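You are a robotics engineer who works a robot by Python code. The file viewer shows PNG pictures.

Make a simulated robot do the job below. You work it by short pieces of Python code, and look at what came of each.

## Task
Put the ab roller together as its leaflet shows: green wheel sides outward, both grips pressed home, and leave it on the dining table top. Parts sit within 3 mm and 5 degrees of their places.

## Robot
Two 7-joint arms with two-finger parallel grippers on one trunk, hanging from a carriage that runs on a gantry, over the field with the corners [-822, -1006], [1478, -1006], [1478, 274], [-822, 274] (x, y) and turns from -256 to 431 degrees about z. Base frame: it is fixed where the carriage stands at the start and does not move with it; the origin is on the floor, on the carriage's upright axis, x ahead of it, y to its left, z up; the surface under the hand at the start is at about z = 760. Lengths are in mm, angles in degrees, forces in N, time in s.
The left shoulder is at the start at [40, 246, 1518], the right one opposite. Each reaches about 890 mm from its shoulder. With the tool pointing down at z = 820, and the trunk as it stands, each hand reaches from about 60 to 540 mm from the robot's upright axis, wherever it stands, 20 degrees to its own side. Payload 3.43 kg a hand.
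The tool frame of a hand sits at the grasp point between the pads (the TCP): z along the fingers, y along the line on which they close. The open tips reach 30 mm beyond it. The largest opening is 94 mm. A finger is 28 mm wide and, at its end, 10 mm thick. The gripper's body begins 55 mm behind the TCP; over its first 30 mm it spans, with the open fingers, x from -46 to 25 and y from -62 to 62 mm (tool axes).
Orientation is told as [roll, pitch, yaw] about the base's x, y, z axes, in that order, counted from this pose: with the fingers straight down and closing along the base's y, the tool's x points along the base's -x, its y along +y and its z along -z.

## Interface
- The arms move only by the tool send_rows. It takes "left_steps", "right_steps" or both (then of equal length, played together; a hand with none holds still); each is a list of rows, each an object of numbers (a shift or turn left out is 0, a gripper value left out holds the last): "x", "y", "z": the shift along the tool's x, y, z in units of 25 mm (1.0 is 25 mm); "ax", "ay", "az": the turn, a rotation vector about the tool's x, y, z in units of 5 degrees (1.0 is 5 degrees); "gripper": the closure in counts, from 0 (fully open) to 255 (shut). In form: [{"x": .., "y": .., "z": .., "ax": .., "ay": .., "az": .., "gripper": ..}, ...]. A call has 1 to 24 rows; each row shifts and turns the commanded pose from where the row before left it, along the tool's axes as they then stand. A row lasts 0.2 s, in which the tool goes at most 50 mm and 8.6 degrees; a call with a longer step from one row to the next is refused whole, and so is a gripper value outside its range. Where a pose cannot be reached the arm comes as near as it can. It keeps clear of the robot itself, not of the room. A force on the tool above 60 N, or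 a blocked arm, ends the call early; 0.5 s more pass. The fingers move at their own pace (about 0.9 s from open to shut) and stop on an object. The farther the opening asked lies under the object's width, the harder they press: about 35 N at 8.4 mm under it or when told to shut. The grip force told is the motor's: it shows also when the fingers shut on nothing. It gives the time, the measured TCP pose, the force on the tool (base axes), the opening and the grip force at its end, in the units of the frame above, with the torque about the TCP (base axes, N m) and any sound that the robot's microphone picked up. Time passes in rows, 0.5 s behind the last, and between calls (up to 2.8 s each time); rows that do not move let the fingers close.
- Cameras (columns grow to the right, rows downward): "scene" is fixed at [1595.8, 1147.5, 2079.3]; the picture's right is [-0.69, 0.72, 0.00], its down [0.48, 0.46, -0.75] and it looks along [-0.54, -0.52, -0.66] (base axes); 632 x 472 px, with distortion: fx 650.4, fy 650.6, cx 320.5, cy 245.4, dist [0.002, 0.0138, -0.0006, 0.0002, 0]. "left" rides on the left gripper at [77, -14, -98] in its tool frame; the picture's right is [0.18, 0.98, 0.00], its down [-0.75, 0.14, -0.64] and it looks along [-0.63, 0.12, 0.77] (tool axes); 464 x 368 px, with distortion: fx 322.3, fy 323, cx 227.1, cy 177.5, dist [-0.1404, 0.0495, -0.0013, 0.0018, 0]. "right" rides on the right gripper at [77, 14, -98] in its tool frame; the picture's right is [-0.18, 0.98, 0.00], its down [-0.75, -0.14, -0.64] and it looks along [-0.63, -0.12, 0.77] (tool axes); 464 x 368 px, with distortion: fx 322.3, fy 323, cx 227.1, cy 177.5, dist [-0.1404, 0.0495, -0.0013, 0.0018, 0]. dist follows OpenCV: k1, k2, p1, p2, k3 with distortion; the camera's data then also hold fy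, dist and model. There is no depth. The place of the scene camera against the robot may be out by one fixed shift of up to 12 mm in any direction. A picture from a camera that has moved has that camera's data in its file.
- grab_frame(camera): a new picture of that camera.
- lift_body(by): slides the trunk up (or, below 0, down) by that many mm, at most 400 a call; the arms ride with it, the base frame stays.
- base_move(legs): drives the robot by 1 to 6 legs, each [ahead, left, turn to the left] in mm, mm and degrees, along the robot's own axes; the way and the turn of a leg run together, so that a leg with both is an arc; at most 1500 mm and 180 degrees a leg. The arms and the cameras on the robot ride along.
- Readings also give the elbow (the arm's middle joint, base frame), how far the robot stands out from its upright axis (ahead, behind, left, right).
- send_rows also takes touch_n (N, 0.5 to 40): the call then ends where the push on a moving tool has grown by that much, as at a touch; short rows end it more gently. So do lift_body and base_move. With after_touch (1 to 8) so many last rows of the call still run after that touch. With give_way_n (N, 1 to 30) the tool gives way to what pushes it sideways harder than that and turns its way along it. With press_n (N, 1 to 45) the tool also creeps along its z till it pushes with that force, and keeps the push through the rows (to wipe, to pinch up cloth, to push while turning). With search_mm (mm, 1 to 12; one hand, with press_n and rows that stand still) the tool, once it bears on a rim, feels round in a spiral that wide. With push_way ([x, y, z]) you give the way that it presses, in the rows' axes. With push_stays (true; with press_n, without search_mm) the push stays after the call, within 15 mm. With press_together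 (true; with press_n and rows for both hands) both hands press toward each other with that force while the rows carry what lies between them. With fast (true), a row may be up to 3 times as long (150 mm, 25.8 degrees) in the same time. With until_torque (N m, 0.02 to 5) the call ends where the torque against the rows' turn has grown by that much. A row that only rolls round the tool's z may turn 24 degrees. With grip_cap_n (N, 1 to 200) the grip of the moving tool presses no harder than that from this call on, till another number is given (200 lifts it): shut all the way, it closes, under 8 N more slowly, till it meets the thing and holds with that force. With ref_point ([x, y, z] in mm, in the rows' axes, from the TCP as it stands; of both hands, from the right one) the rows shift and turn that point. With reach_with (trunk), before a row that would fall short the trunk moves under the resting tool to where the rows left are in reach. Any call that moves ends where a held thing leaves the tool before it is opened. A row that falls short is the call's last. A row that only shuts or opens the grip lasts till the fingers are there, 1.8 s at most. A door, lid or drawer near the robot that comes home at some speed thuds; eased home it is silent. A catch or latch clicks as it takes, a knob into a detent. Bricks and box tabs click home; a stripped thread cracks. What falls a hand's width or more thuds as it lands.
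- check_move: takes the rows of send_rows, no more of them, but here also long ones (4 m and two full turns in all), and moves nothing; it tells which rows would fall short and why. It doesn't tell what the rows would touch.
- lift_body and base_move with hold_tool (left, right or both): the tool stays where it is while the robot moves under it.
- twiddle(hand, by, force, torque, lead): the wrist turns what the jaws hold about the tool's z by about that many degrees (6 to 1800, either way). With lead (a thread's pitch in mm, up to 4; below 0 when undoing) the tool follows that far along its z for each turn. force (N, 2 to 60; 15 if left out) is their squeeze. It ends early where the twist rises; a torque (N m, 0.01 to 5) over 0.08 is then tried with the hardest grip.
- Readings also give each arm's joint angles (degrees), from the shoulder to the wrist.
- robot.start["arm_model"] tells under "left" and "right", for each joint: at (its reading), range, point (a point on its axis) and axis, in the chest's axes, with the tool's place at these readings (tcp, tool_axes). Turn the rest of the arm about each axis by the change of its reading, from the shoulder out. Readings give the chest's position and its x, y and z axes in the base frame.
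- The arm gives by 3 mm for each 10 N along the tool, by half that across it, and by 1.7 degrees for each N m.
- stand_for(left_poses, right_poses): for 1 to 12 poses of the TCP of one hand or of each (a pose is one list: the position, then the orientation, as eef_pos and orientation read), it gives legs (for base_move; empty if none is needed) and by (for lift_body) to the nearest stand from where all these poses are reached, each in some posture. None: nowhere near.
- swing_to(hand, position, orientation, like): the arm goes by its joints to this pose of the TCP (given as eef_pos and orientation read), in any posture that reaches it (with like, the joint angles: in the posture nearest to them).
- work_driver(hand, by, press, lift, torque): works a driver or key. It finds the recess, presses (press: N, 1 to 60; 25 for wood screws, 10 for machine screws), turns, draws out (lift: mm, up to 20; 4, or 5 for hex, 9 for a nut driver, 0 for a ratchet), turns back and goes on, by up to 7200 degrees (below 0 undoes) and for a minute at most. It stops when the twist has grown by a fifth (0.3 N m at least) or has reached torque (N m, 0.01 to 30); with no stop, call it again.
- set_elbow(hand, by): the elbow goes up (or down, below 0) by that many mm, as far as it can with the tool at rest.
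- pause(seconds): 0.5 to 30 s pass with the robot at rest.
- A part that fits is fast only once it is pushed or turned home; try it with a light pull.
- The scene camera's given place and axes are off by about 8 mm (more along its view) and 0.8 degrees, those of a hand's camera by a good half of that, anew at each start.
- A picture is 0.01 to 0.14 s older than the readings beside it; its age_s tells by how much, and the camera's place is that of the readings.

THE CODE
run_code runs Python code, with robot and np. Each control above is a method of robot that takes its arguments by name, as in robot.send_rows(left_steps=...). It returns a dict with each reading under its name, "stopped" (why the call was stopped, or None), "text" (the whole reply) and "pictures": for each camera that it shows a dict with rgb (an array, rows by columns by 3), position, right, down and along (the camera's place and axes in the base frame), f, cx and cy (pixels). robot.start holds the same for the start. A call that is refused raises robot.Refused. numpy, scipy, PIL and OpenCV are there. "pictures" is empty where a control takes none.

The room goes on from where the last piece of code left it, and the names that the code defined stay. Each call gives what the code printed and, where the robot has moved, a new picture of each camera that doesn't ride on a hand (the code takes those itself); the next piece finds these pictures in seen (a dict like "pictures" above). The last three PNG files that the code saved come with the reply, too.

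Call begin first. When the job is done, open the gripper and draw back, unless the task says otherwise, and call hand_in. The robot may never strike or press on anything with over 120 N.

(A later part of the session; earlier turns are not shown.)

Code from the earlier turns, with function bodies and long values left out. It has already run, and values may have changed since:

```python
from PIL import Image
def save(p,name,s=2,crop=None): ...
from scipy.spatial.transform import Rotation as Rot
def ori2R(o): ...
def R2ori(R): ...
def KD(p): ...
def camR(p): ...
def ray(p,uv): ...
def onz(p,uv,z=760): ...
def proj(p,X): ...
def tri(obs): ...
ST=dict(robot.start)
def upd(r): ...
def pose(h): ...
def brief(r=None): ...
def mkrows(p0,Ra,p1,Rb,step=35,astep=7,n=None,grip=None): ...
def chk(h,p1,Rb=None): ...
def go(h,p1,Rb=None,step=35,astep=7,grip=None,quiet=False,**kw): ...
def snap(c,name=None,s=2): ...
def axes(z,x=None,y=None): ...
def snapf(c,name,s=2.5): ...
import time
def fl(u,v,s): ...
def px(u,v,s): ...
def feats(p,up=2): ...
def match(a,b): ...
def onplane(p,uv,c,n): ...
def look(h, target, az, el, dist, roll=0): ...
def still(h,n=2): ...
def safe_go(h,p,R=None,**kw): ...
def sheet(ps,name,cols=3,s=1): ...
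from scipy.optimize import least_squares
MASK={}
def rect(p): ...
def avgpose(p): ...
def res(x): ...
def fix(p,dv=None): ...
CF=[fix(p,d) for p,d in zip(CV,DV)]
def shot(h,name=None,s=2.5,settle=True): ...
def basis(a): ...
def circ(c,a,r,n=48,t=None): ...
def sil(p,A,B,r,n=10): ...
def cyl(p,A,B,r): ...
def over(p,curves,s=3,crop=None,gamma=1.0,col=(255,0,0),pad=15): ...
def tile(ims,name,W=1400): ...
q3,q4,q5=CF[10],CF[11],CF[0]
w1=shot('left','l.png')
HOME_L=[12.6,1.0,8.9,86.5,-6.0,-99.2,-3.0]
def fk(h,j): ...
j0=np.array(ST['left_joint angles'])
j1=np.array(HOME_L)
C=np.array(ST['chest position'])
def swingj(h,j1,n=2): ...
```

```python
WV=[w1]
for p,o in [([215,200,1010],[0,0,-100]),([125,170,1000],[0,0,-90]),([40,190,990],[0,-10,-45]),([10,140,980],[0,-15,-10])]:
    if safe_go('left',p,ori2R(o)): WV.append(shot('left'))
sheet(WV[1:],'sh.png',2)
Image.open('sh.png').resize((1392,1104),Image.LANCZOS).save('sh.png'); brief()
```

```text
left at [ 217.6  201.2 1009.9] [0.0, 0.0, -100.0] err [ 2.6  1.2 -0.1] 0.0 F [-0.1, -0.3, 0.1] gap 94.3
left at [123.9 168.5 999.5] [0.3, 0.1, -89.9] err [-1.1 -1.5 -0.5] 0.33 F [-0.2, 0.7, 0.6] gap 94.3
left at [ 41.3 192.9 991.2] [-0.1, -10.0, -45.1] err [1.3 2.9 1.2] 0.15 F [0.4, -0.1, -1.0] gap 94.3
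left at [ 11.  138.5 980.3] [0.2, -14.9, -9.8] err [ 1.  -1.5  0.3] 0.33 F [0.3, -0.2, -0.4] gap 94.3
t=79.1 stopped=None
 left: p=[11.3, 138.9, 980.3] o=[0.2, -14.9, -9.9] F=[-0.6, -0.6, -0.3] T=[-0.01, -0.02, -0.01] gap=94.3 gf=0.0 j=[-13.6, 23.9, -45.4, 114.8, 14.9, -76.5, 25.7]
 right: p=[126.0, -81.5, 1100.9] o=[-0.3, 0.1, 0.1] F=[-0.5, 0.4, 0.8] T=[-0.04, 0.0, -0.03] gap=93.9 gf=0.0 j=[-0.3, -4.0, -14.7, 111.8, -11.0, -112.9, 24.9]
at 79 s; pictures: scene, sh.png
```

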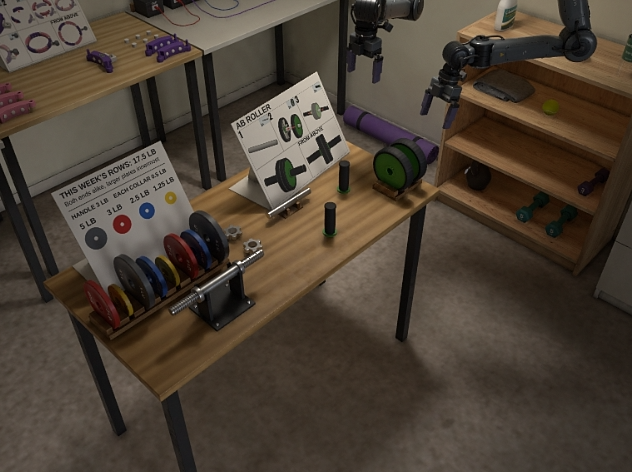

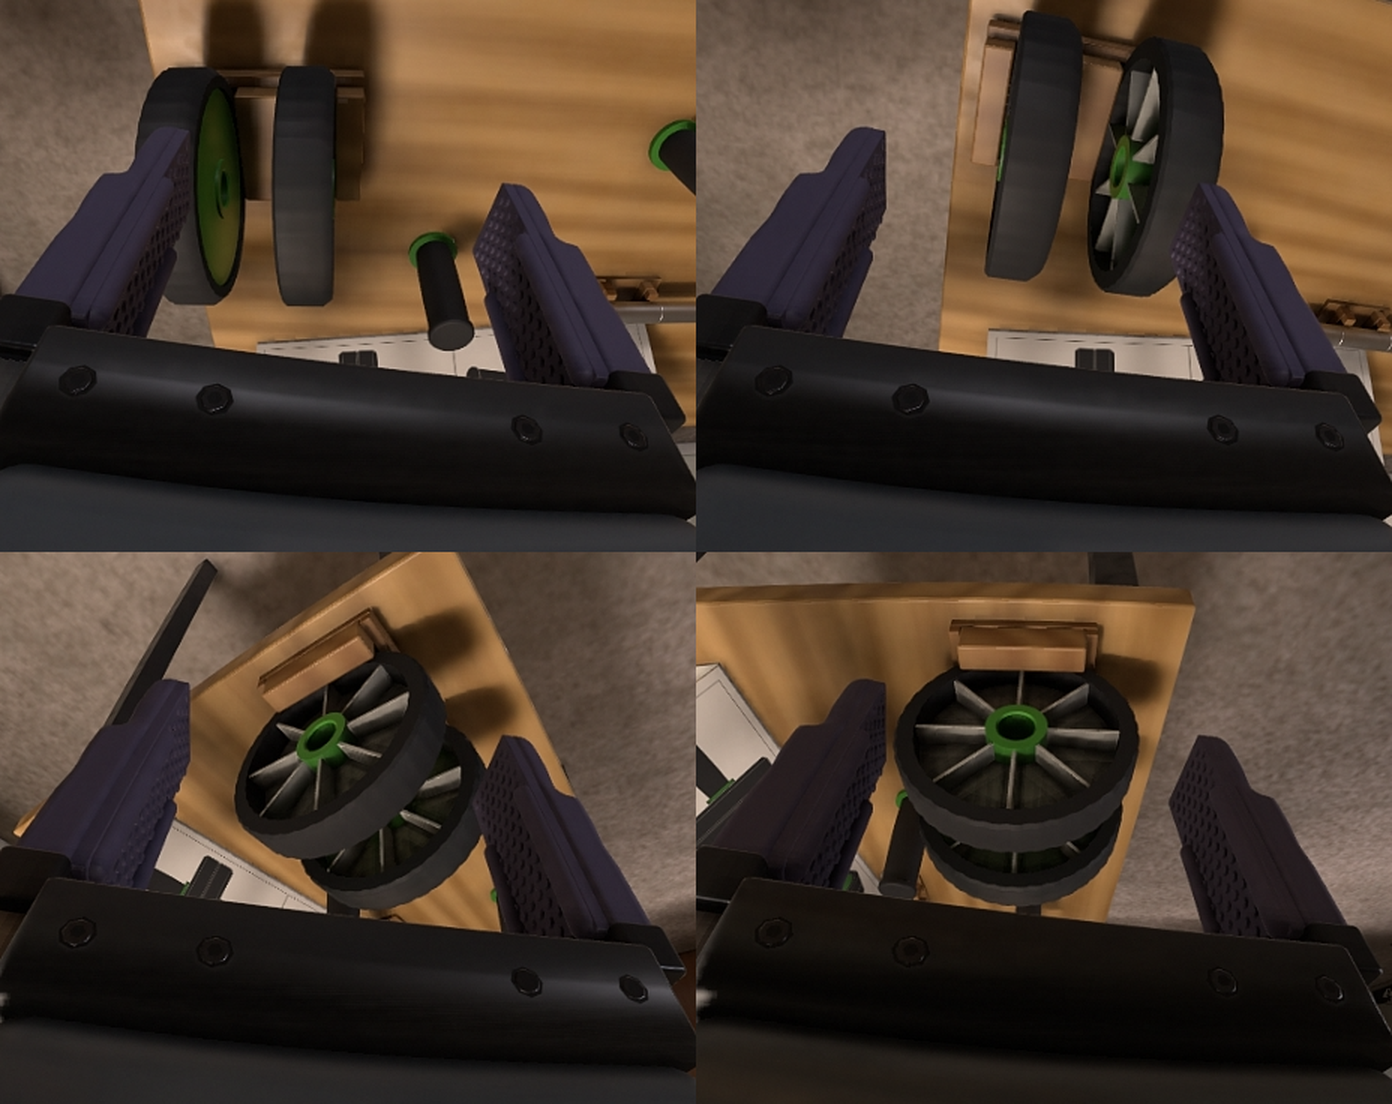

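```python
print('rear in',tri([(w1,px(486,83,2.5)),(WV[3],px(321,735-552,1.5)),(WV[4],px(1017-696,723-552,1.5))]))
print('front in',tri([(w1,px(496,254,2.5)),(WV[2],px(1122-696,167,1.5))]))
print('rear out',tri([(q4,px(110,100,2.5)),(WV[1],px(223,185,1.5))]))
ci=tri([(w1,px(486,83,2.5)),(WV[3],px(321,735-552,1.5)),(WV[4],px(1017-696,723-552,1.5))])[0]
def wheelc(p,c,a,R=80,W=30):
    a=np.array(a,float);a/=np.linalg.norm(a)
    return cyl(p,c+a*2,c+a*W,R)+[circ(c,a,11.5),circ(c,a,19),circ(c+a*33,a,11.5)]
cf=tri([(w1,px(496,254,2.5)),(WV[2],px(1122-696,167,1.5))])[0]
tile([over(p,wheelc(p,ci,[1,0,0])+wheelc(p,cf,[1,0,0]),3,'auto',0.6,pad=8) for p in WV+[q4]],'o.png',1500)
```

```text
rear in (array([114.7, 120. , 840.5]), [1.3, 0.3, 1.2])
front in (array([185.4, 119.7, 841.6]), [0.3, 0.3])
rear out (array([140.5, 119.6, 839.4]), [0.7, 0.6])
at 79 s; pictures: o.png
```

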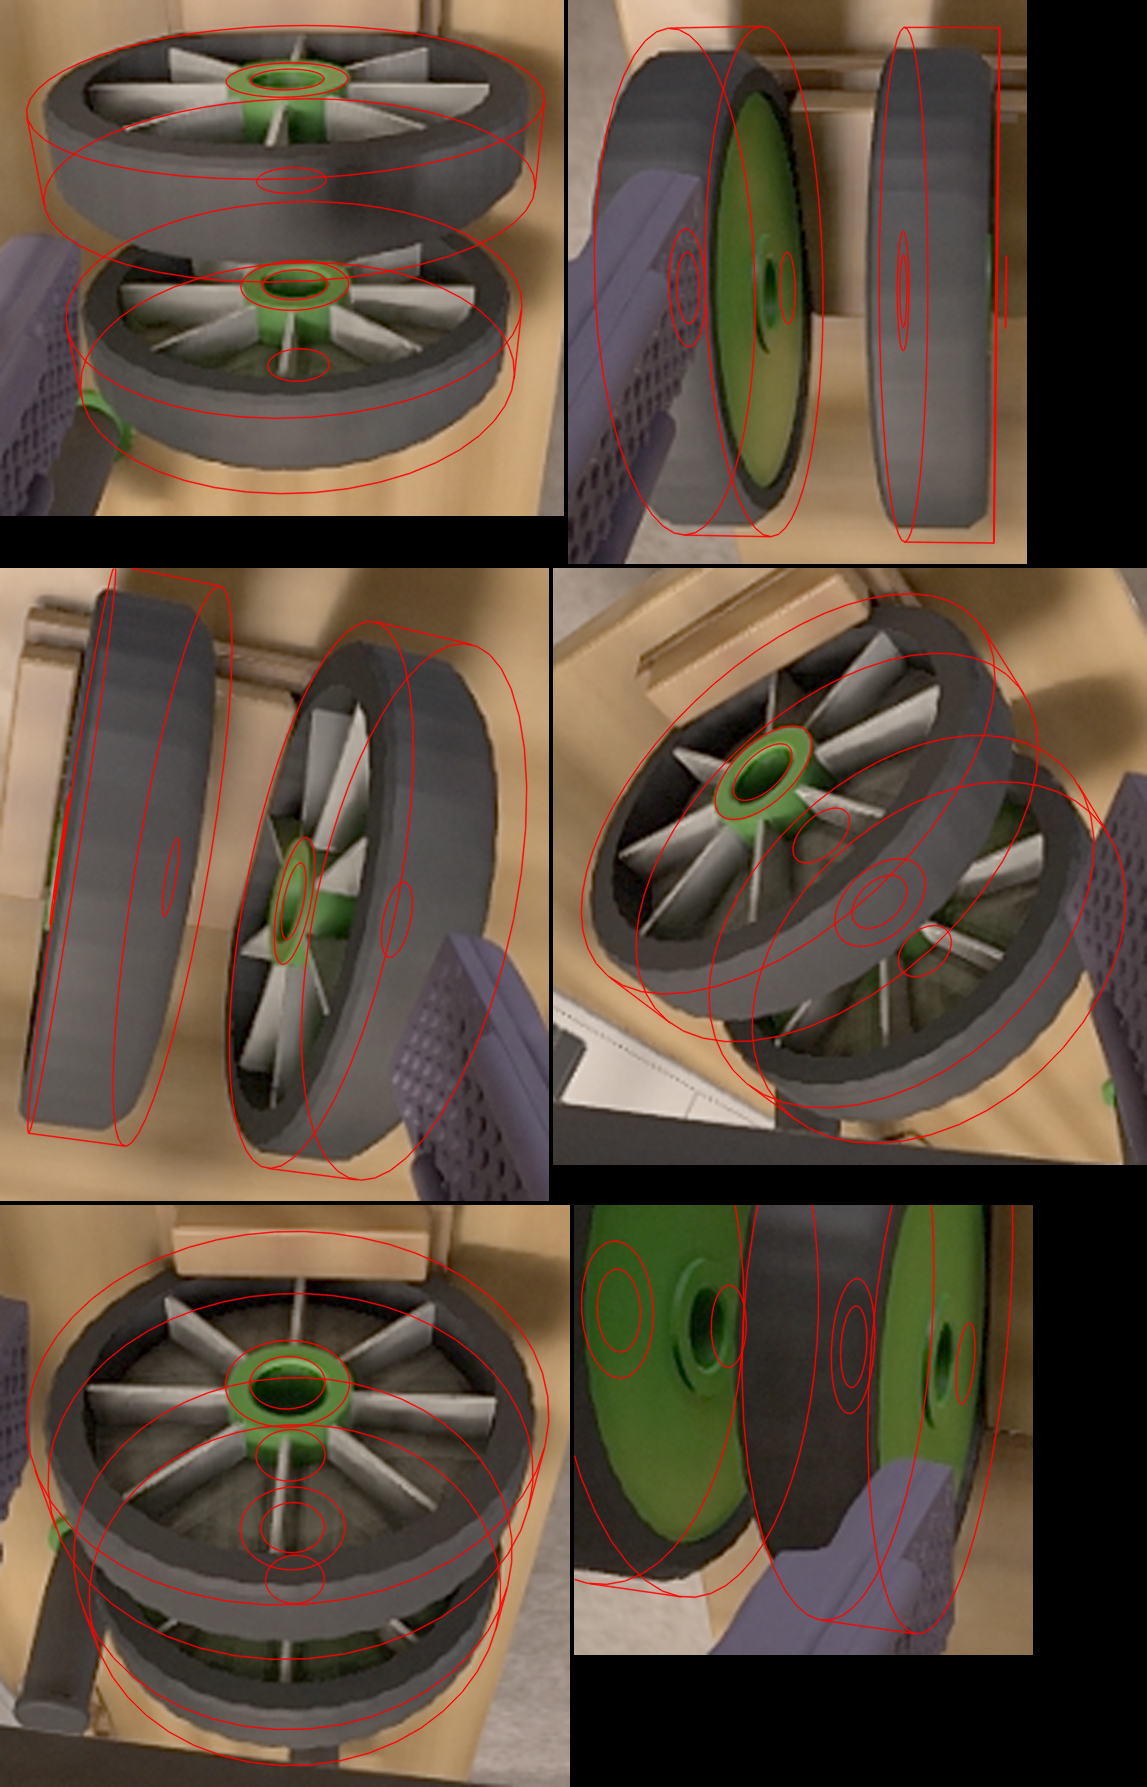

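```python
from scipy.ndimage import map_coordinates, gaussian_filter
def logim(p):
    if 'L' not in p: p['L']=gaussian_filter(np.log(p['rgb'].astype(float)+12),(0.6,0.6,0))
    return p['L']
def edges(p,X,rng=3,thr=0.04,mask=True):
    uv=proj(p,X); t=np.gradient(uv,axis=0); t/=np.linalg.norm(t,axis=1)[:,None]+1e-9; nrm=np.c_[t[:,1],-t[:,0]]
    s=np.arange(-rng-0.5,rng+0.51,0.25); L=logim(p); out=[]
    for i in range(len(uv)):
        u,v=uv[i]
        if not(rng+1<u<L.shape[1]-rng-2 and rng+1<v<L.shape[0]-rng-2): continue
        if mask is True and 'h' in p and MASK[p['h']][int(v),int(u)]==0: continue
        q=uv[i]+s[:,None]*nrm[i]
        pr=np.array([map_coordinates(L[...,k],[q[:,1],q[:,0]],order=1) for k in range(3)]).T
        g=np.linalg.norm(pr[4:]-pr[:-4],axis=1)/np.sqrt(3); k=g.argmax()
        if g[k]<thr or k in(0,len(g)-1): continue
        w=np.clip(g-0.6*g[k],0,None)*(abs(np.arange(len(g))-k)<=4)
        out.append((i,uv[i]+(w@s[2:-2])/w.sum()*nrm[i],nrm[i]))
    return out
def fitmodel(model,x0,sig,pics,rngs=(4,3,2,1.5),thr=0.04,mask=True):
    # model(x,p)-> list of (points, visible mask)
    x0=np.array(x0,float);x=x0.copy();sig=np.array(sig,float)
    for rg in rngs:
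        E=[]
        for p in pics:
            e=[]
            for X,vis in model(x,p):
                o=[q for q in edges(p,X,rg,thr,mask) if vis is None or vis[q[0]]]
                e.append((np.array([q[0] for q in o],int),np.array([q[1] for q in o]).reshape(-1,2),np.array([q[2] for q in o]).reshape(-1,2)))
            E.append(e)
        def f(x):
            r=[]
            for p,e in zip(pics,E):
                for (X,_),(i,uv,n) in zip(model(x,p),e):
                    if len(i): r.append(((proj(p,X[i])-uv)*n).sum(1))
            return np.concatenate(r+[(x-x0)/sig*0.5])
        s=least_squares(f,x,loss='cauchy',f_scale=0.6,x_scale=sig); x=s.x
    r=f(x)[:-len(x)]; print('n',len(r),'med',np.median(abs(r)).round(2))
    return x
def hidden(p,X,A,B,r):
    # does the segment camera->X pass through the cylinder A,B,r (shrunk)
    o=p['position']; a=B-A;L=np.linalg.norm(a);a=a/L
    d=X-o; D=np.linalg.norm(d,axis=1); d=d/D[:,None]
    s=np.arange(1.5,220,1.0); Q=X[:,None,:]-s[None,:,None]*d[:,None,:]-A
    t=Q@a; rr=np.linalg.norm(Q-t[...,None]*a,axis=2)
    return ((t>0)&(t<L)&(rr<r)).any(1)
def dirv(a0,u,v):
    a,e1,e2=basis(a0); d=a+np.radians(u)*e1+np.radians(v)*e2; return d/np.linalg.norm(d)
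def wmodel(x,p):
    R,t0,t1,rb,rh,Ri,th,Rg=x[10:18]; out=[]; W=[(x[0:3],dirv([1,0,0],*x[3:5])),(x[5:8],dirv([1,0,0],*x[8:10]))]
    for c,a in W:
        cs=[]
        side=(p['position']-c)@a
        if side<-20: cs+=[circ(c,a,rb,24),circ(c,a,rh,24),circ(c+a*t0,a,Ri),circ(c+a*(t0+2),a,R),circ(c+a*(t1-2),a,R)]
        elif side>50: cs+=[circ(c+a*th,a,rb,24),circ(c+a*t1,a,Rg),circ(c+a*(t0+2),a,R),circ(c+a*(t1-2),a,R)]
        else: cs+=[circ(c+a*t0,a,R-2),circ(c+a*t1,a,R-2)]
        cs+=sil(p,c+a*(t0+4),c+a*(t1-4),R,6)
        for X in cs:
            vis=X[:,2]>800
            for c2,a2 in W: vis&=~hidden(p,X,c2+a2*(t0+1),c2+a2*(t1-1),R-0.7)
            out.append((X,vis))
    return out
def showm(model,x,p,s=3,gamma=0.6,pad=8):
    cs=[]
    for X,vis in model(x,p):
        if vis is None: cs.append(X); continue
        idx=np.flatnonzero(vis)
        for seg in np.split(idx,np.flatnonzero(np.diff(idx)>1)+1):
            if len(seg)>1: cs.append(X[seg])
    return over(p,cs,s,'auto',gamma,pad=pad)
x0=[114,120,840,0,-1,185,120,841,0,-1,75,0,26,11.5,19,63,28,65]
t=time.time();xw=fitmodel(wmodel,x0,[5,5,5,3,3]*2+[3]*8,WV+[q4]);print(xw,time.time()-t)
print(dirv([1,0,0],*xw[3:5]).round(3).tolist(),dirv([1,0,0],*xw[8:10]).round(3).tolist())
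tile([showm(wmodel,xw,p,2.5) for p in WV+[q4]],'o.png',1400)
```

```text
n 934 med 0.38
[113.5 120.6 844.4  -0.   -0.4 183.4 120.5 844.1  -0.   -0.   74.3  -0.3  27.2  11.1  19.2  62.4  29.3  62.2] 126.11492657661438
[1.0, 0.001, 0.007] [1.0, 0.001, 0.001]
at 79 s; pictures: o.png
```

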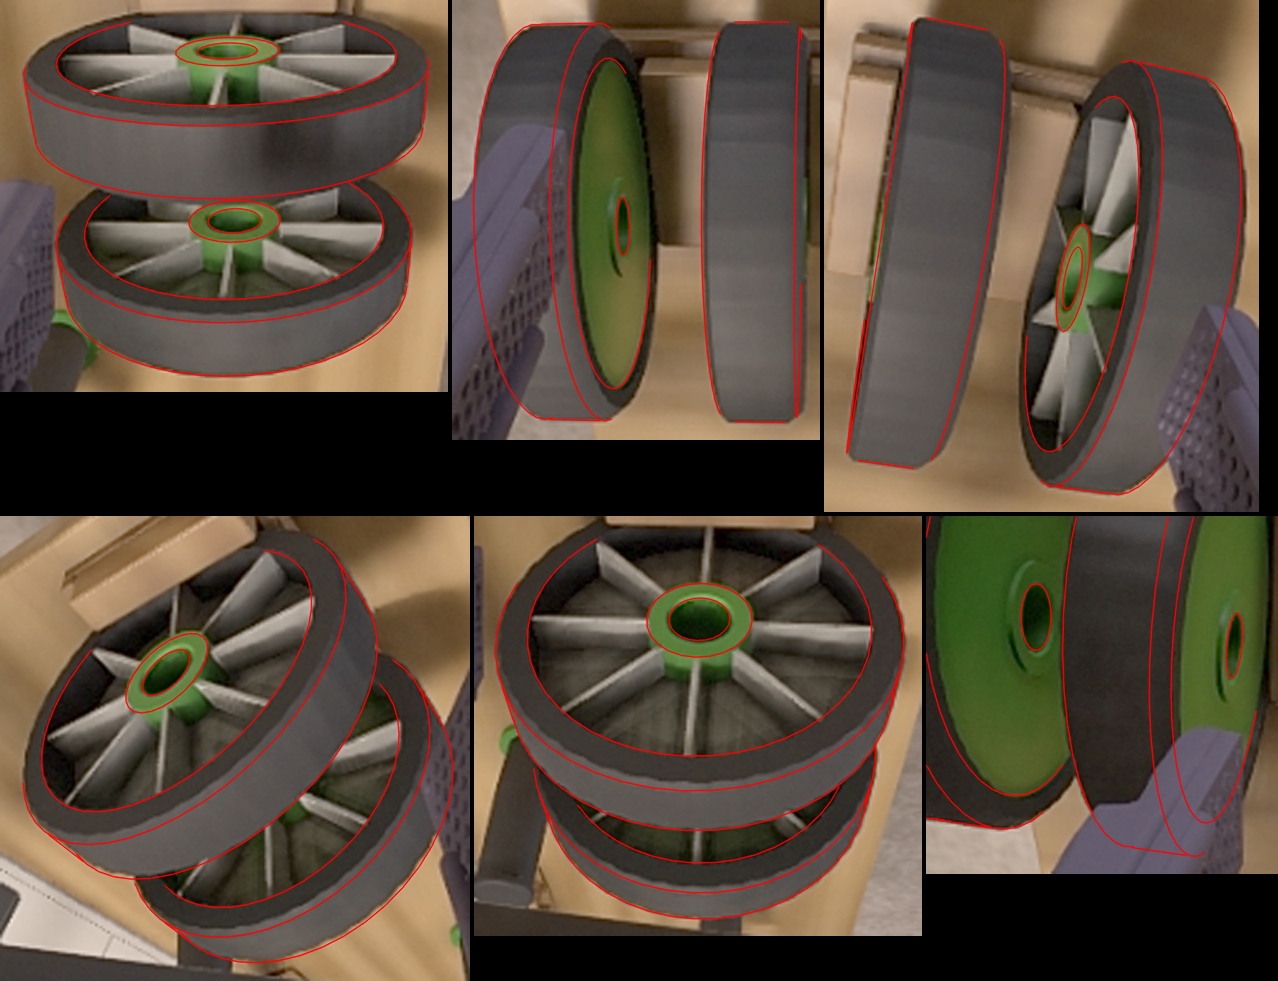

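```python
def gmodel(x,p):
    out=[]
    for c in (x[0:2],x[2:4]):
        z0,z1,rt,rf,rb=x[4:9]
        T=np.array([c[0],c[1],z1]);B=np.array([c[0],c[1],z0]);up=np.array([0,0,1.])
        w=p['position']-B; w[2]=0; w/=np.linalg.norm(w)
        X=circ(T,up,rt,32); out.append((X,((X-T)@w)<3))
        X=circ(B,up,rf,32); out.append((X,((X-B)@w)>-3))
        for X in sil(p,B+up*25,T-up*25,rb,8): out.append((X,None))
    return out
GV=[CF[i] for i in(0,6,7,10,11,12,18,19,20)]
xg=fitmodel(gmodel,[492.3,120.5,303.4,6,762,862,17,22,16],[3]*9,GV); print(xg)
tile([over(p,[X for X,_ in gmodel(xg,p)[k:k+4]],4,'auto',0.6,pad=8) for p,k in[(CF[10],0),(CF[11],0),(CF[11],4),(CF[7],4),(CF[20],4),(CF[6],4)]],'o.png')
sc2=snap('scene'); save(sc2,'sc.png',7,(400,20,520,140))
```

```text
n 476 med 0.25
[492.3 120.  303.6   4.9 761.  864.1  17.7  22.1  16.6]
at 79 s; pictures: o.png, sc.png
```

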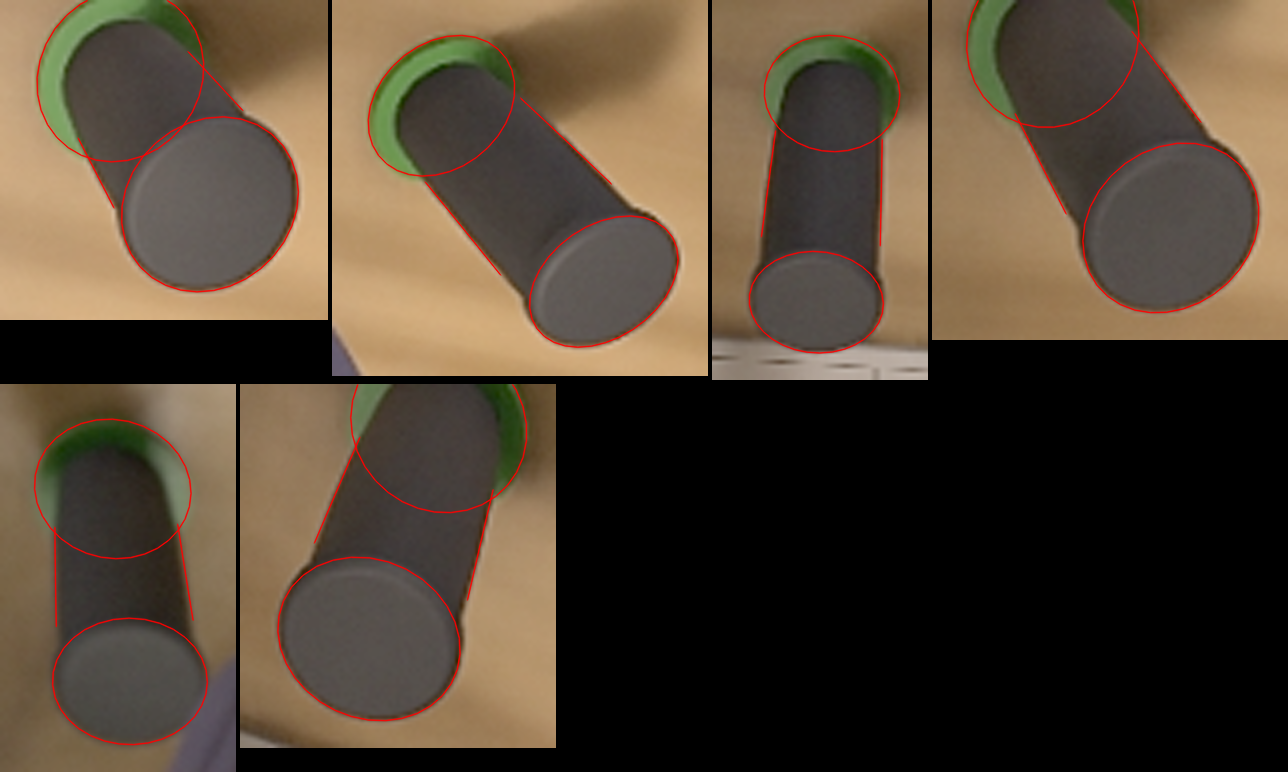

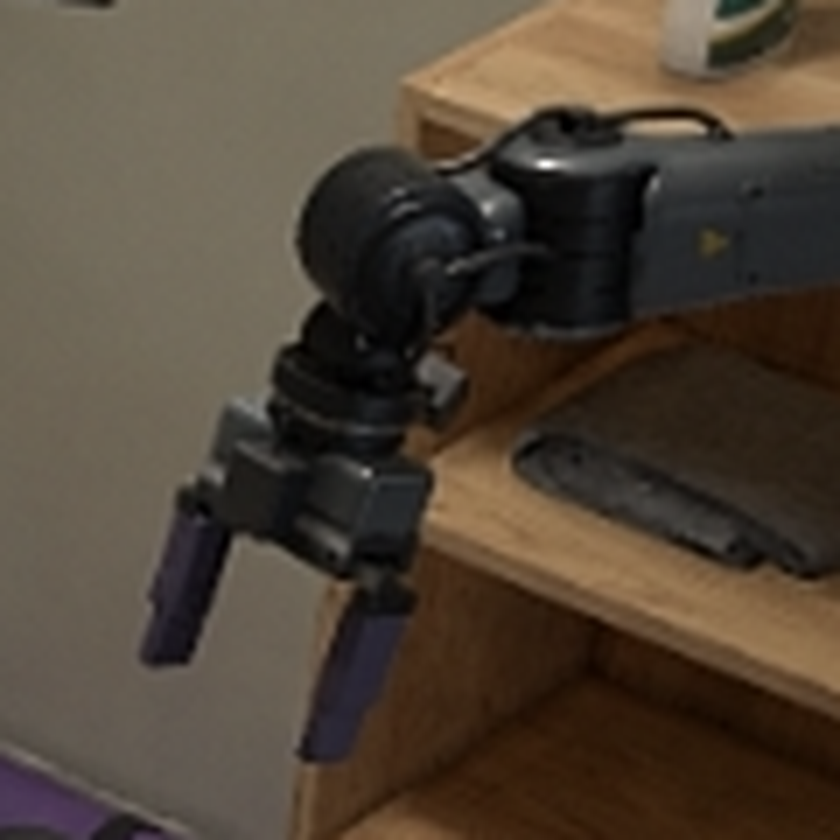

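```python
safe_go('left',[90,260,1010],ori2R([0,0,-20]))
safe_go('right',[170,-60,1020],ori2R([0,0,0]))
r=upd(robot.base_move(legs=[[100,60,0]])); print(r['stopped'],ST['robot x, y, heading']); brief()
def cnt(gap): return int(round(np.clip(255*(1-gap/94.),0,255)))
def grip(h,c,**kw):
    r=upd(robot.send_rows(**{h+'_steps':[{'gripper':c},{},{}]},**kw)); print(h,'gap',ST[h+'_finger_gap'],'gf',ST[h+'_grasp_force'],'F',ST[h+'_contact_force'],r['stopped']); return r
safe_go('right',[303.6,5,925],ori2R([0,0,0]))
grip('right',cnt(60))
g1=shot('right')
tile([over(g1,[X for X,_ in gmodel(xg,g1)[4:8]],2,None,0.7)],'o.png')
```

```text
left at [  87.9  257.1 1008.9] [-0.1, 0.1, -20.0] err [-2.1 -2.9 -1.1] 0.14 F [0.1, 0.0, 0.0] gap 94.3
right at [ 172.   -61.4 1016.3] [-0.1, 0.1, 0.1] err [ 2.  -1.4 -3.7] 0.17 F [0.0, 0.4, -0.9] gap 93.9
None [-170.8, 106.4, -0.2]
t=83.0 stopped=None
 left: p=[188.8, 318.5, 1008.6] o=[0.0, -0.1, -19.9] F=[-0.6, 0.0, -1.0] T=[0.0, 0.0, 0.0] gap=94.3 gf=0.2 j=[-12.0, -0.6, -2.0, 109.7, -8.4, -97.9, -9.7]
 right: p=[272.5, 0.4, 1017.8] o=[-0.1, 0.0, 0.1] F=[0.7, 0.4, 0.4] T=[0.0, 0.02, 0.01] gap=93.9 gf=0.0 j=[5.6, -3.1, -16.9, 92.2, -10.2, -98.5, 27.2]
right at [304.2   6.1 926.5] [-0.1, 0.1, 0.1] err [0.6 1.1 1.5] 0.17 F [-0.1, 0.0, 1.1] gap 93.9
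right gap 59.9 gf 0.1 F [-1.6, -0.8, 0.3] None
at 86 s; pictures: scene, o.png
```

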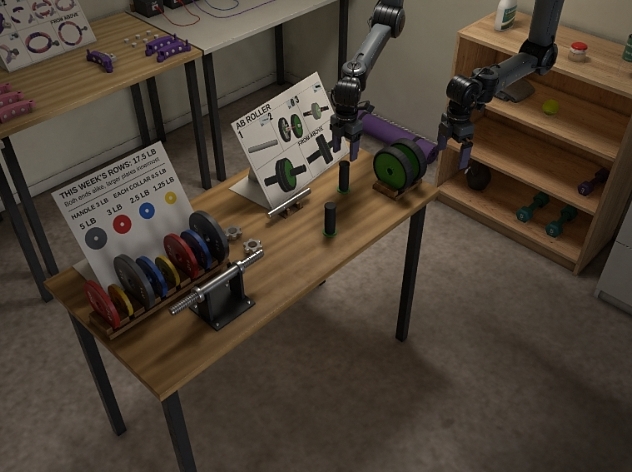

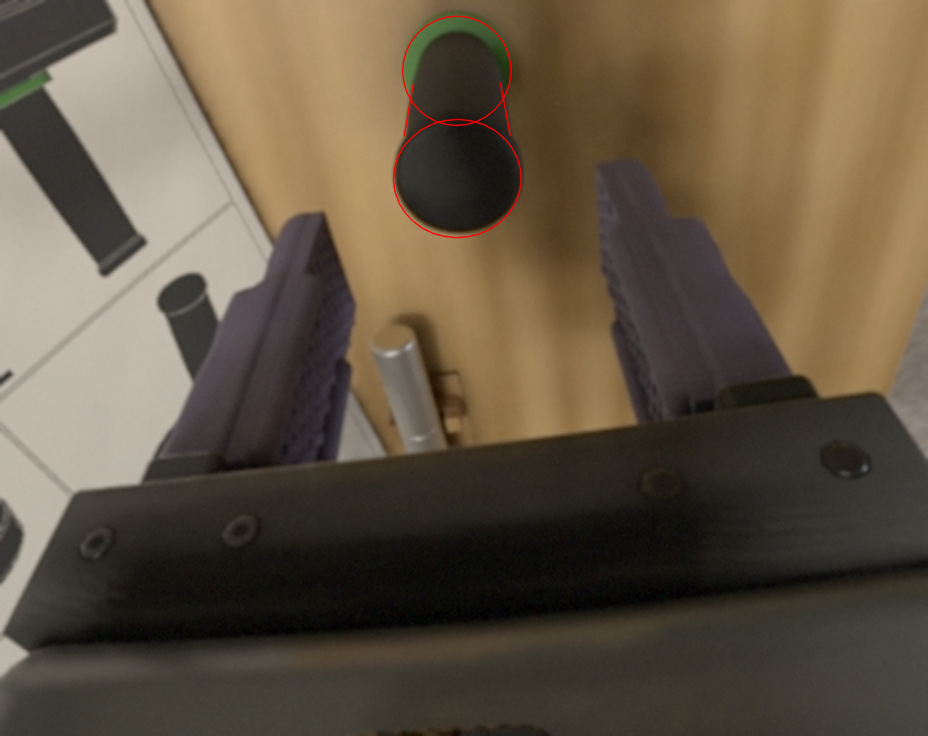

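```python
def meanF(h,sec=1.5):
    r=upd(robot.pause(seconds=sec)); return np.array(r.get(h+'_mean force',r[h+'_contact_force']))
def rel(h,d=(0,0,0),rv=(0,0,0),n=None,step=25,tail=0,**kw):
    # relative move in base axes
    p0,Ra=pose(h); Rb=Rot.from_rotvec(np.radians(np.array(rv,float))).as_matrix()@Ra
    rows=mkrows(p0,Ra,p0+np.array(d,float),Rb,step=step,n=n)+[{}]*tail
    r=upd(robot.send_rows(**{h+'_steps':rows},**kw))
    print(h,'at',ST[h+'_eef_pos'],ST[h+'_orientation'],'F',ST[h+'_contact_force'],'T',ST[h+'_ft_torque'],'gap',ST[h+'_finger_gap'],'stop:',r['stopped']); return r
go('right',[303,5,845],ori2R([0,0,0]),step=20)
F0=meanF('right'); print(F0)
grip('right',255,grip_cap_n=20)
rel('right',[0,0,15],n=3)
F1=meanF('right'); print(F1-F0, ST['right_ft_torque'],ST['right_finger_gap'],ST['right_grasp_force'])
g=shot('right','r.png',2)
```

```text
right at [302.9   5.8 843.2] [-0.1, 0.1, 0.1] err [-0.1  0.8 -1.8] 0.17 F [-0.6, -0.5, 0.4] gap 59.9
[ 0.  -0.1  0.1]
right gap 34.7 gf 20.9 F [0.0, -0.4, 0.7] None
right at [303.4, 4.2, 857.9] [-0.1, 0.1, 0.1] F [-0.8, -0.3, -0.9] T [0.01, -0.01, -0.01] gap 34.7 stop: None
[-0.1  0.1 -0.7] [-0.01, 0.02, -0.01] 34.7 20.3
at 94 s; pictures: scene, r.png
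```

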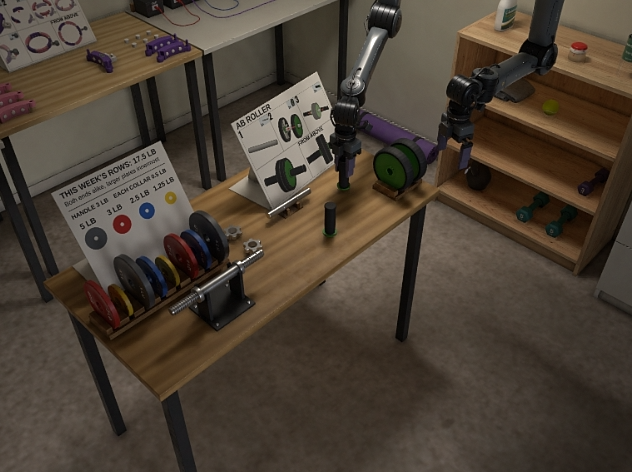

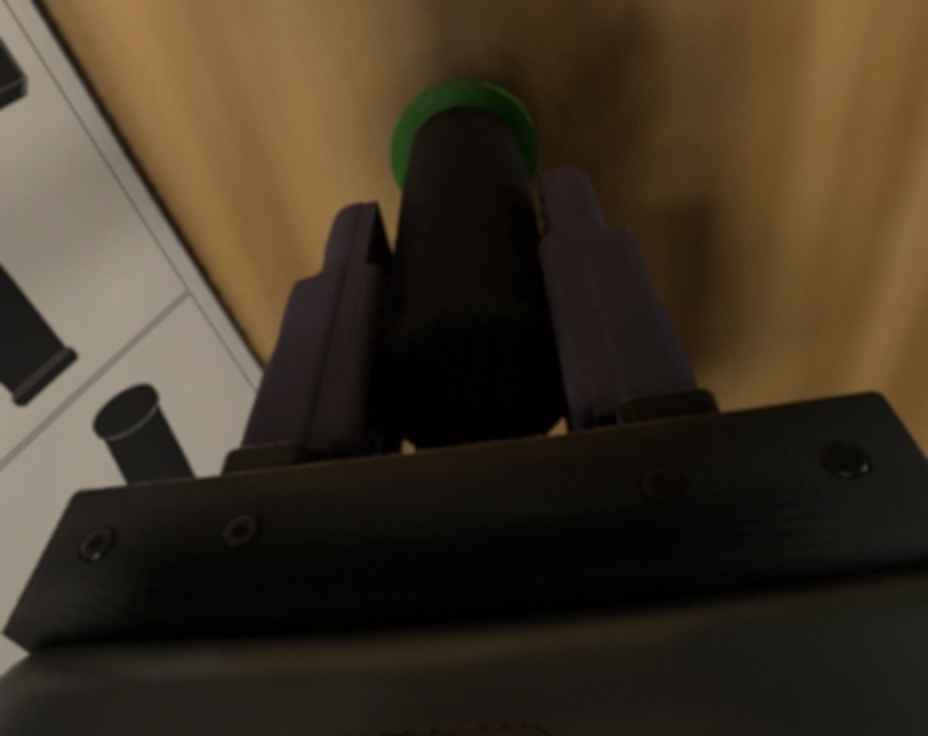

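```python
safe_go('right',[232,-35,858],step=20)
rel('right',[0,0,-8],n=2)
rel('right',[0,0,-12],n=12,touch_n=2.5)
print(meanF('right',1.0))
```

```text
right at [231.4 -36.2 857.9] [-0.1, 0.0, 0.1] err [-0.6 -1.2 -0.1] 0.1 F [0.2, -0.8, -0.3] gap 34.7
right at [231.2, -34.8, 850.5] [-0.1, 0.0, 0.1] F [0.4, -0.3, -1.6] T [-0.02, 0.01, 0.02] gap 34.7 stop: None
right at [231.5, -36.0, 842.0] [0.0, 0.0, 0.0] F [0.2, 0.5, -0.3] T [0.0, -0.02, 0.0] gap 34.7 stop: stopped in row 9 (right hand): the force on the tool changed by as much as was asked; the commanded pose now lies on the row's line, as far along as the tool got
[0.1 0.1 0. ]
at 99 s; pictures: scene
```

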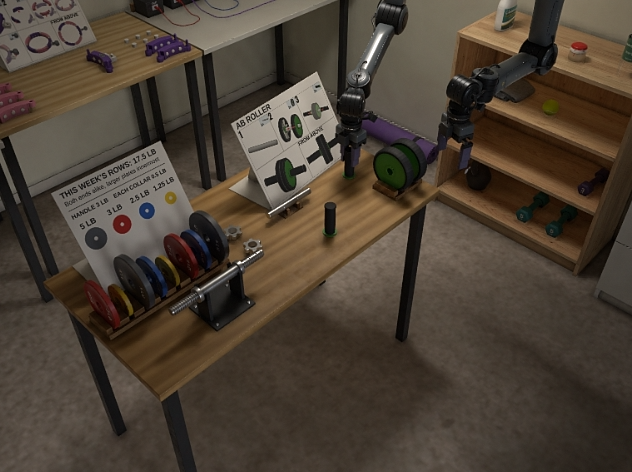

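```python
grip('right',cnt(60),grip_cap_n=200)
rel('right',[0,0,90],step=20)
g2=shot('right')
def gm1(x,p): return gmodel(np.r_[x[:2],0,0,xg[4:]],p)[:4]
G2=fitmodel(gm1,[231.5,-35.5],[3,3],[g2]); print(G2)
safe_go('right',[300,-60,1000],ori2R([0,0,0]))
grip('left',cnt(46))
safe_go('left',[127.3,120.5,990],ori2R([0,0,-90]))
wl=shot('left')
tile([over(g2,[X for X,_ in gm1(G2,g2)],2,(100,0,360,200),0.7),over(wl,[X for X,_ in wmodel(xw,wl)],2,None,0.7)],'o.png',1500); brief()
```

```text
right gap 59.9 gf 0.1 F [-0.8, 0.5, 0.0] None
right at [229.6, -34.9, 931.1] [0.0, -0.1, 0.0] F [-0.3, -0.2, 0.0] T [0.01, -0.01, 0.0] gap 59.9 stop: None
n 51 med 0.25
[230.9 -35.6]
right at [ 299.2  -60.3 1001.6] [0.0, 0.0, 0.0] err [-0.8 -0.3  1.6] 0.0 F [-0.5, -0.6, 0.1] gap 59.9
left gap 45.5 gf 0.1 F [-0.5, -1.9, 0.3] None
left at [126.6 118.5 989. ] [0.0, 0.3, -90.0] err [-0.7 -2.  -1. ] 0.3 F [0.6, 0.5, -0.3] gap 45.5
t=108.7 stopped=None
 left: p=[126.6, 118.5, 989.0] o=[0.0, 0.2, -89.9] F=[0.7, -0.1, -0.7] T=[0.0, -0.01, 0.0] gap=45.5 gf=0.0 j=[-7.6, 1.7, -32.5, 102.2, -29.6, -95.8, -28.0]
 right: p=[299.3, -60.3, 1001.5] o=[0.0, -0.1, 0.0] F=[0.0, -0.2, 0.1] T=[0.03, 0.01, 0.0] gap=59.9 gf=0.1 j=[7.7, -2.2, -8.0, 87.6, -12.0, -95.6, 20.2]
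at 109 s; pictures: scene, o.png
```

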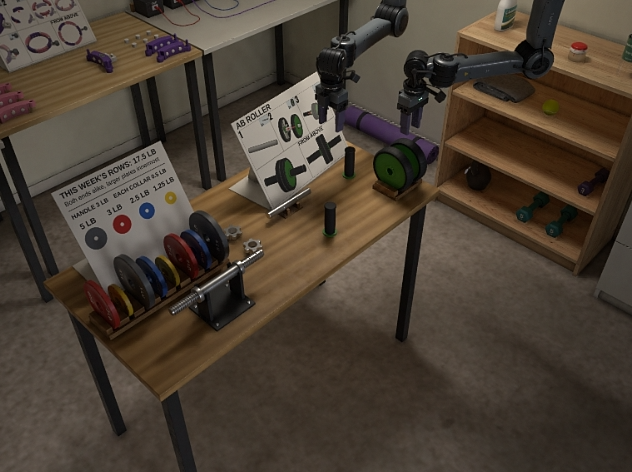

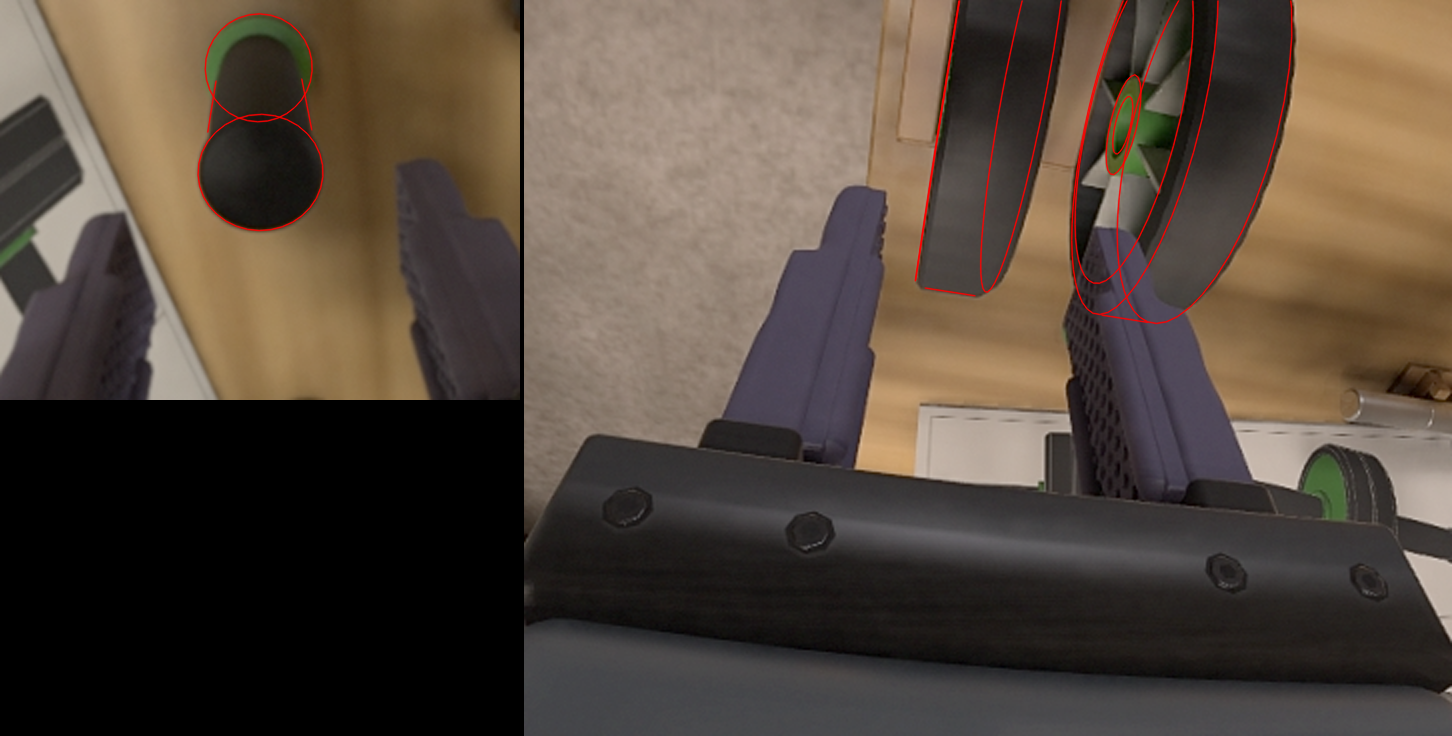

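```python
go('left',[127.0,120.5,935],ori2R([0,0,-90]),step=20)
go('left',[127.0,120.5,902],ori2R([0,0,-90]),step=6,touch_n=6)
F0=meanF('left'); TL0=pose('left'); print(F0,TL0[0])
grip('left',255)
print(meanF('left'),ST['left_ft_torque']); TL1=pose('left'); brief()
wl2=shot('left','l.png',2)
```

```text
left at [128.7 122.7 933.1] [-0.1, 0.3, -89.9] err [ 1.7  2.2 -1.9] 0.33 F [0.4, -0.7, -0.2] gap 45.5
left at [126.9 120.3 904.3] [0.1, -0.3, -89.9] err [-0.1 -0.2  2.3] 0.33 F [0.1, -0.5, -0.1] gap 45.5
[-0.1  0.1  0.1] [126.6 120.1 904.6]
left gap 32.2 gf 34.9 F [1.0, 0.2, 0.2] None
[-0.  0. -0.] [0.04, -0.01, 0.0]
t=115.5 stopped=None
 left: p=[126.7, 120.1, 904.6] o=[0.0, -0.6, -90.3] F=[0.6, 0.3, -0.1] T=[0.04, -0.01, 0.0] gap=32.2 gf=34.9 j=[-1.7, 6.4, -39.7, 87.1, -26.3, -80.4, -24.4]
 right: p=[299.3, -60.3, 1001.5] o=[0.0, -0.1, 0.0] F=[0.4, -0.5, -0.5] T=[0.0, -0.02, -0.01] gap=59.9 gf=0.1 j=[7.7, -2.2, -8.0, 87.6, -12.0, -95.6, 20.2]
at 116 s; pictures: scene, l.png
```

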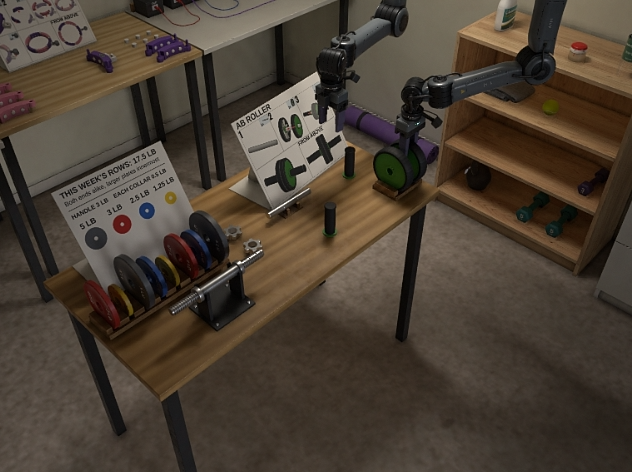

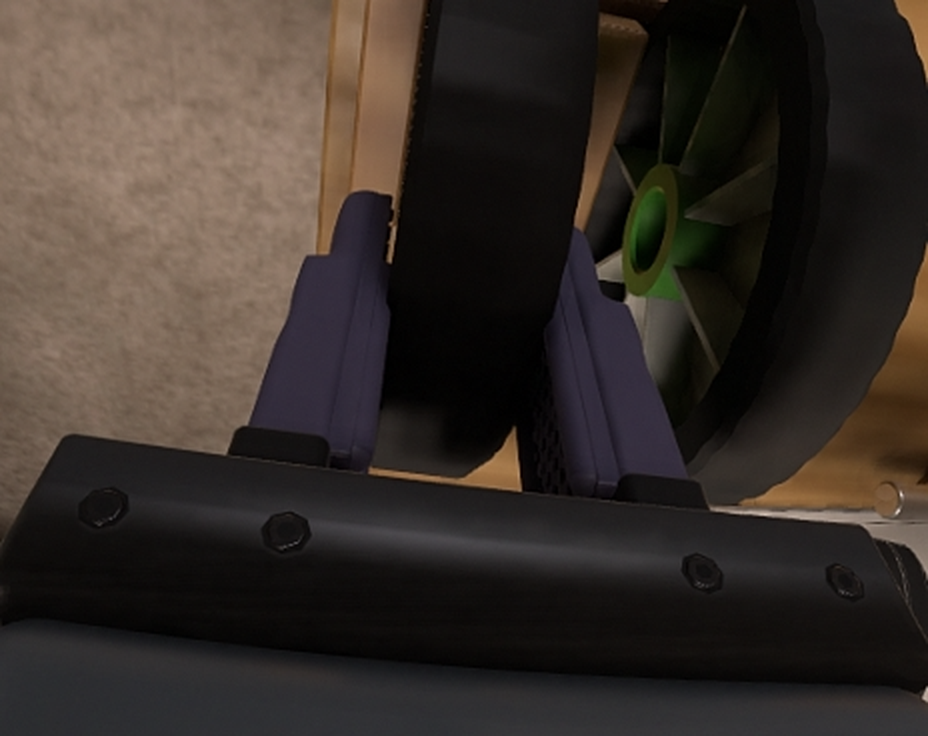

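```python
rel('left',[0,0,15],n=5)
print(meanF('left'),ST['left_ft_torque'],ST['left_finger_gap'])
rel('left',[0,0,45],n=5)
print(meanF('left'),ST['left_ft_torque'],ST['left_finger_gap'])
wl3=shot('left','l.png',2); brief()
```

```text
left at [125.9, 119.3, 919.6] [0.0, -0.5, -90.3] F [0.5, 0.5, -1.4] T [0.03, -0.03, 0.01] gap 32.2 stop: None
[-0.1  0.  -1.5] [0.0, 0.01, -0.05] 32.2
left at [127.7, 117.7, 964.3] [0.0, -0.6, -90.3] F [0.7, 0.5, -2.2] T [-0.02, 0.03, 0.0] gap 32.2 stop: None
[ 0.2 -0.1 -1.5] [0.02, 0.01, 0.0] 32.2
t=122.2 stopped=None
 left: p=[127.6, 117.8, 964.1] o=[0.0, -0.5, -90.3] F=[0.5, 0.1, -1.5] T=[0.03, 0.01, 0.01] gap=32.2 gf=34.7 j=[-6.3, 3.3, -33.6, 98.0, -29.8, -90.8, -26.7]
 right: p=[299.3, -60.3, 1001.4] o=[0.0, -0.1, 0.0] F=[0.5, -1.1, 0.5] T=[-0.02, 0.0, -0.04] gap=59.9 gf=0.0 j=[7.7, -2.2, -8.0, 87.6, -12.0, -95.6, 20.2]
at 122 s; pictures: scene, l.png
```

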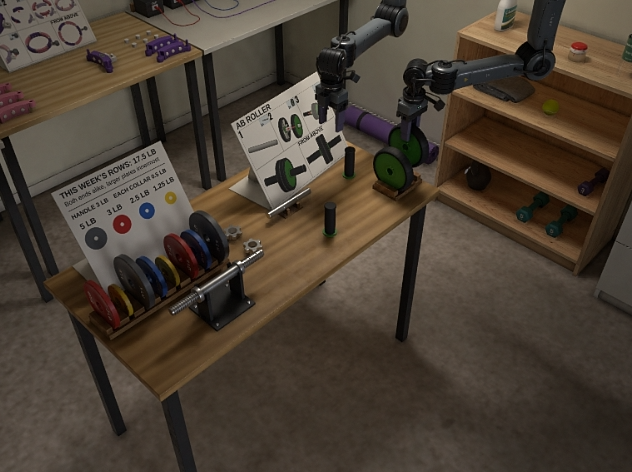

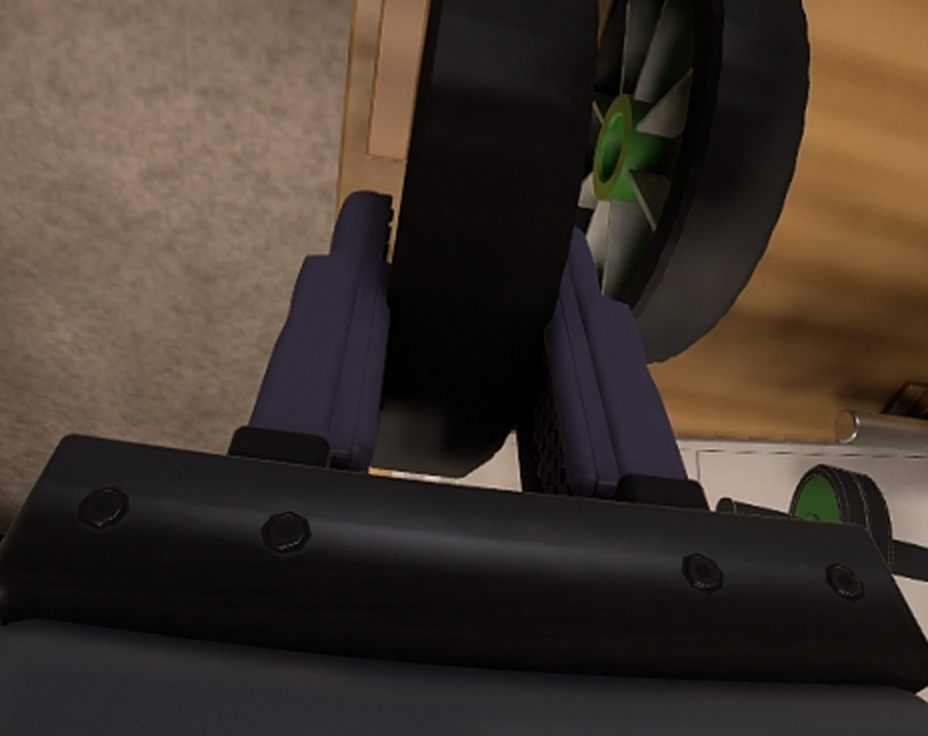

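```python
safe_go('left',[127,135,1064],step=20); print(ST['left_joint angles'])
safe_go('left',[320,160,1064],step=25); print(ST['left_joint angles'])
safe_go('left',[340,180,990],ori2R([0,0,0]),step=20,astep=6); brief()
```

```text
left at [ 124.1  136.4 1064.6] [-0.1, -0.5, -90.3] err [-2.9  1.4  0.6] 0.1 F [-0.1, 0.3, -1.7] gap 32.2
[-12.8, -4.7, -25.4, 115.4, -31.2, -108.0, -36.3]
left at [ 320.9  161.1 1063.5] [0.0, -0.6, -90.3] err [ 0.9  1.1 -0.5] 0.14 F [0.0, -0.6, -1.6] gap 32.2
[15.8, -10.5, -11.6, 84.2, -28.3, -103.3, -48.6]
left at [342.1 179.3 989.1] [0.1, 0.1, 0.0] err [ 2.1 -0.7 -0.9] 0.14 F [0.4, 0.0, -1.0] gap 32.2
t=129.5 stopped=None
 left: p=[342.1, 179.3, 989.1] o=[0.1, 0.1, 0.0] F=[0.4, 0.0, -1.0] T=[0.02, 0.01, -0.03] gap=32.2 gf=34.8 j=[18.2, -6.9, -20.3, 70.8, 12.4, -90.4, 9.0]
 right: p=[299.3, -60.5, 1001.5] o=[-0.1, -0.1, 0.0] F=[0.3, 0.0, 0.1] T=[0.01, 0.0, 0.01] gap=59.9 gf=0.0 j=[7.7, -2.2, -8.1, 87.6, -12.0, -95.6, 20.2]
at 129 s; pictures: scene
```

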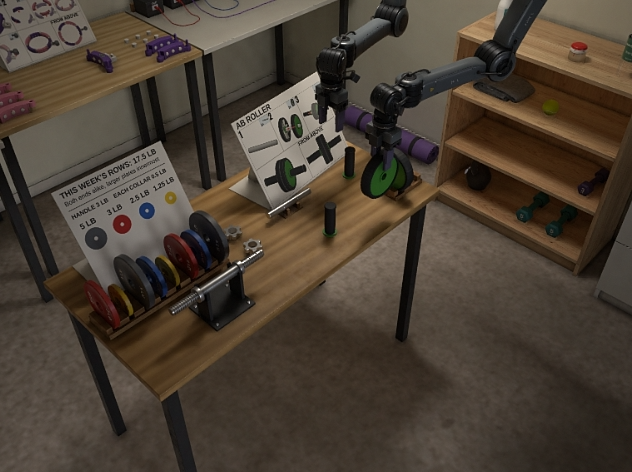

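```python
r=upd(robot.base_move(legs=[[100,20,0]],hold_tool='left')); print(r['stopped'],ST['robot x, y, heading']); brief()
RP=[[440,-48,790,0,-30,0],[350,-5,840,0,-30,90],[350,90,840,0,-30,90],[197,120,902,0,0,90],[350,40,900,0,0,0],[231,-36,820,0,-35,0],[350,10,838,0,35,-90],[350,75,838,0,35,-90]]
LP=[[350,175,900,0,0,0],[350,230,840,0,-30,-90],[492,120,820,0,-35,-90],[350,310,838,0,35,90],[350,245,838,0,35,90]]
print(robot.stand_for(left_poses=LP,right_poses=RP)['text'])
for q in RP: print(q,chk('right',q[:3],ori2R(q[3:]))[:230])
for q in LP: print(q,chk('left',q[:3],ori2R(q[3:]))[:230])
```

```text
None [-76.6, 121.2, 0.0]
t=132.1 stopped=None
 left: p=[338.6, 179.5, 990.1] o=[0.0, 0.1, -0.1] F=[-0.4, -1.0, -0.9] T=[-0.01, 0.03, 0.0] gap=32.2 gf=34.8 j=[4.3, -1.1, -30.6, 90.1, 16.2, -94.6, 14.4]
 right: p=[396.8, -40.0, 1000.7] o=[0.0, 0.0, 0.0] F=[0.1, -0.2, 0.0] T=[-0.01, -0.02, 0.01] gap=59.9 gf=0.1 j=[7.7, -2.2, -8.0, 87.6, -12.0, -95.6, 20.2]
legs: [[150.0, 75.0, 0.0]]
by: -200.0
[440, -48, 790, 0, -30, 0] every row is in reach
[350, -5, 840, 0, -30, 90] every row is in reach
[350, 90, 840, 0, -30, 90] every row is in reach
[197, 120, 902, 0, 0, 90] every row is in reach
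[350, 40, 900, 0, 0, 0] every row is in reach
[231, -36, 820, 0, -35, 0] every row is in reach
[350, 10, 838, 0, 35, -90] every row is in reach
[350, 75, 838, 0, 35, -90] every row is in reach
[350, 175, 900, 0, 0, 0] every row is in reach
[350, 230, 840, 0, -30, -90] every row is in reach
[492, 120, 820, 0, -35, -90] left hand would fall short: row 10, 11, 12 (row 10: the arm is stretched; short by 14.0 mm and 6.0 degrees; the last pose is in reach with the trunk moved by -200.0 mm; with reach_with the robot looks for a place from which the ro
[350, 310, 838, 0, 35, 90] every row is in reach
[350, 245, 838, 0, 35, 90] every row is in reach
at 132 s; pictures: scene
```

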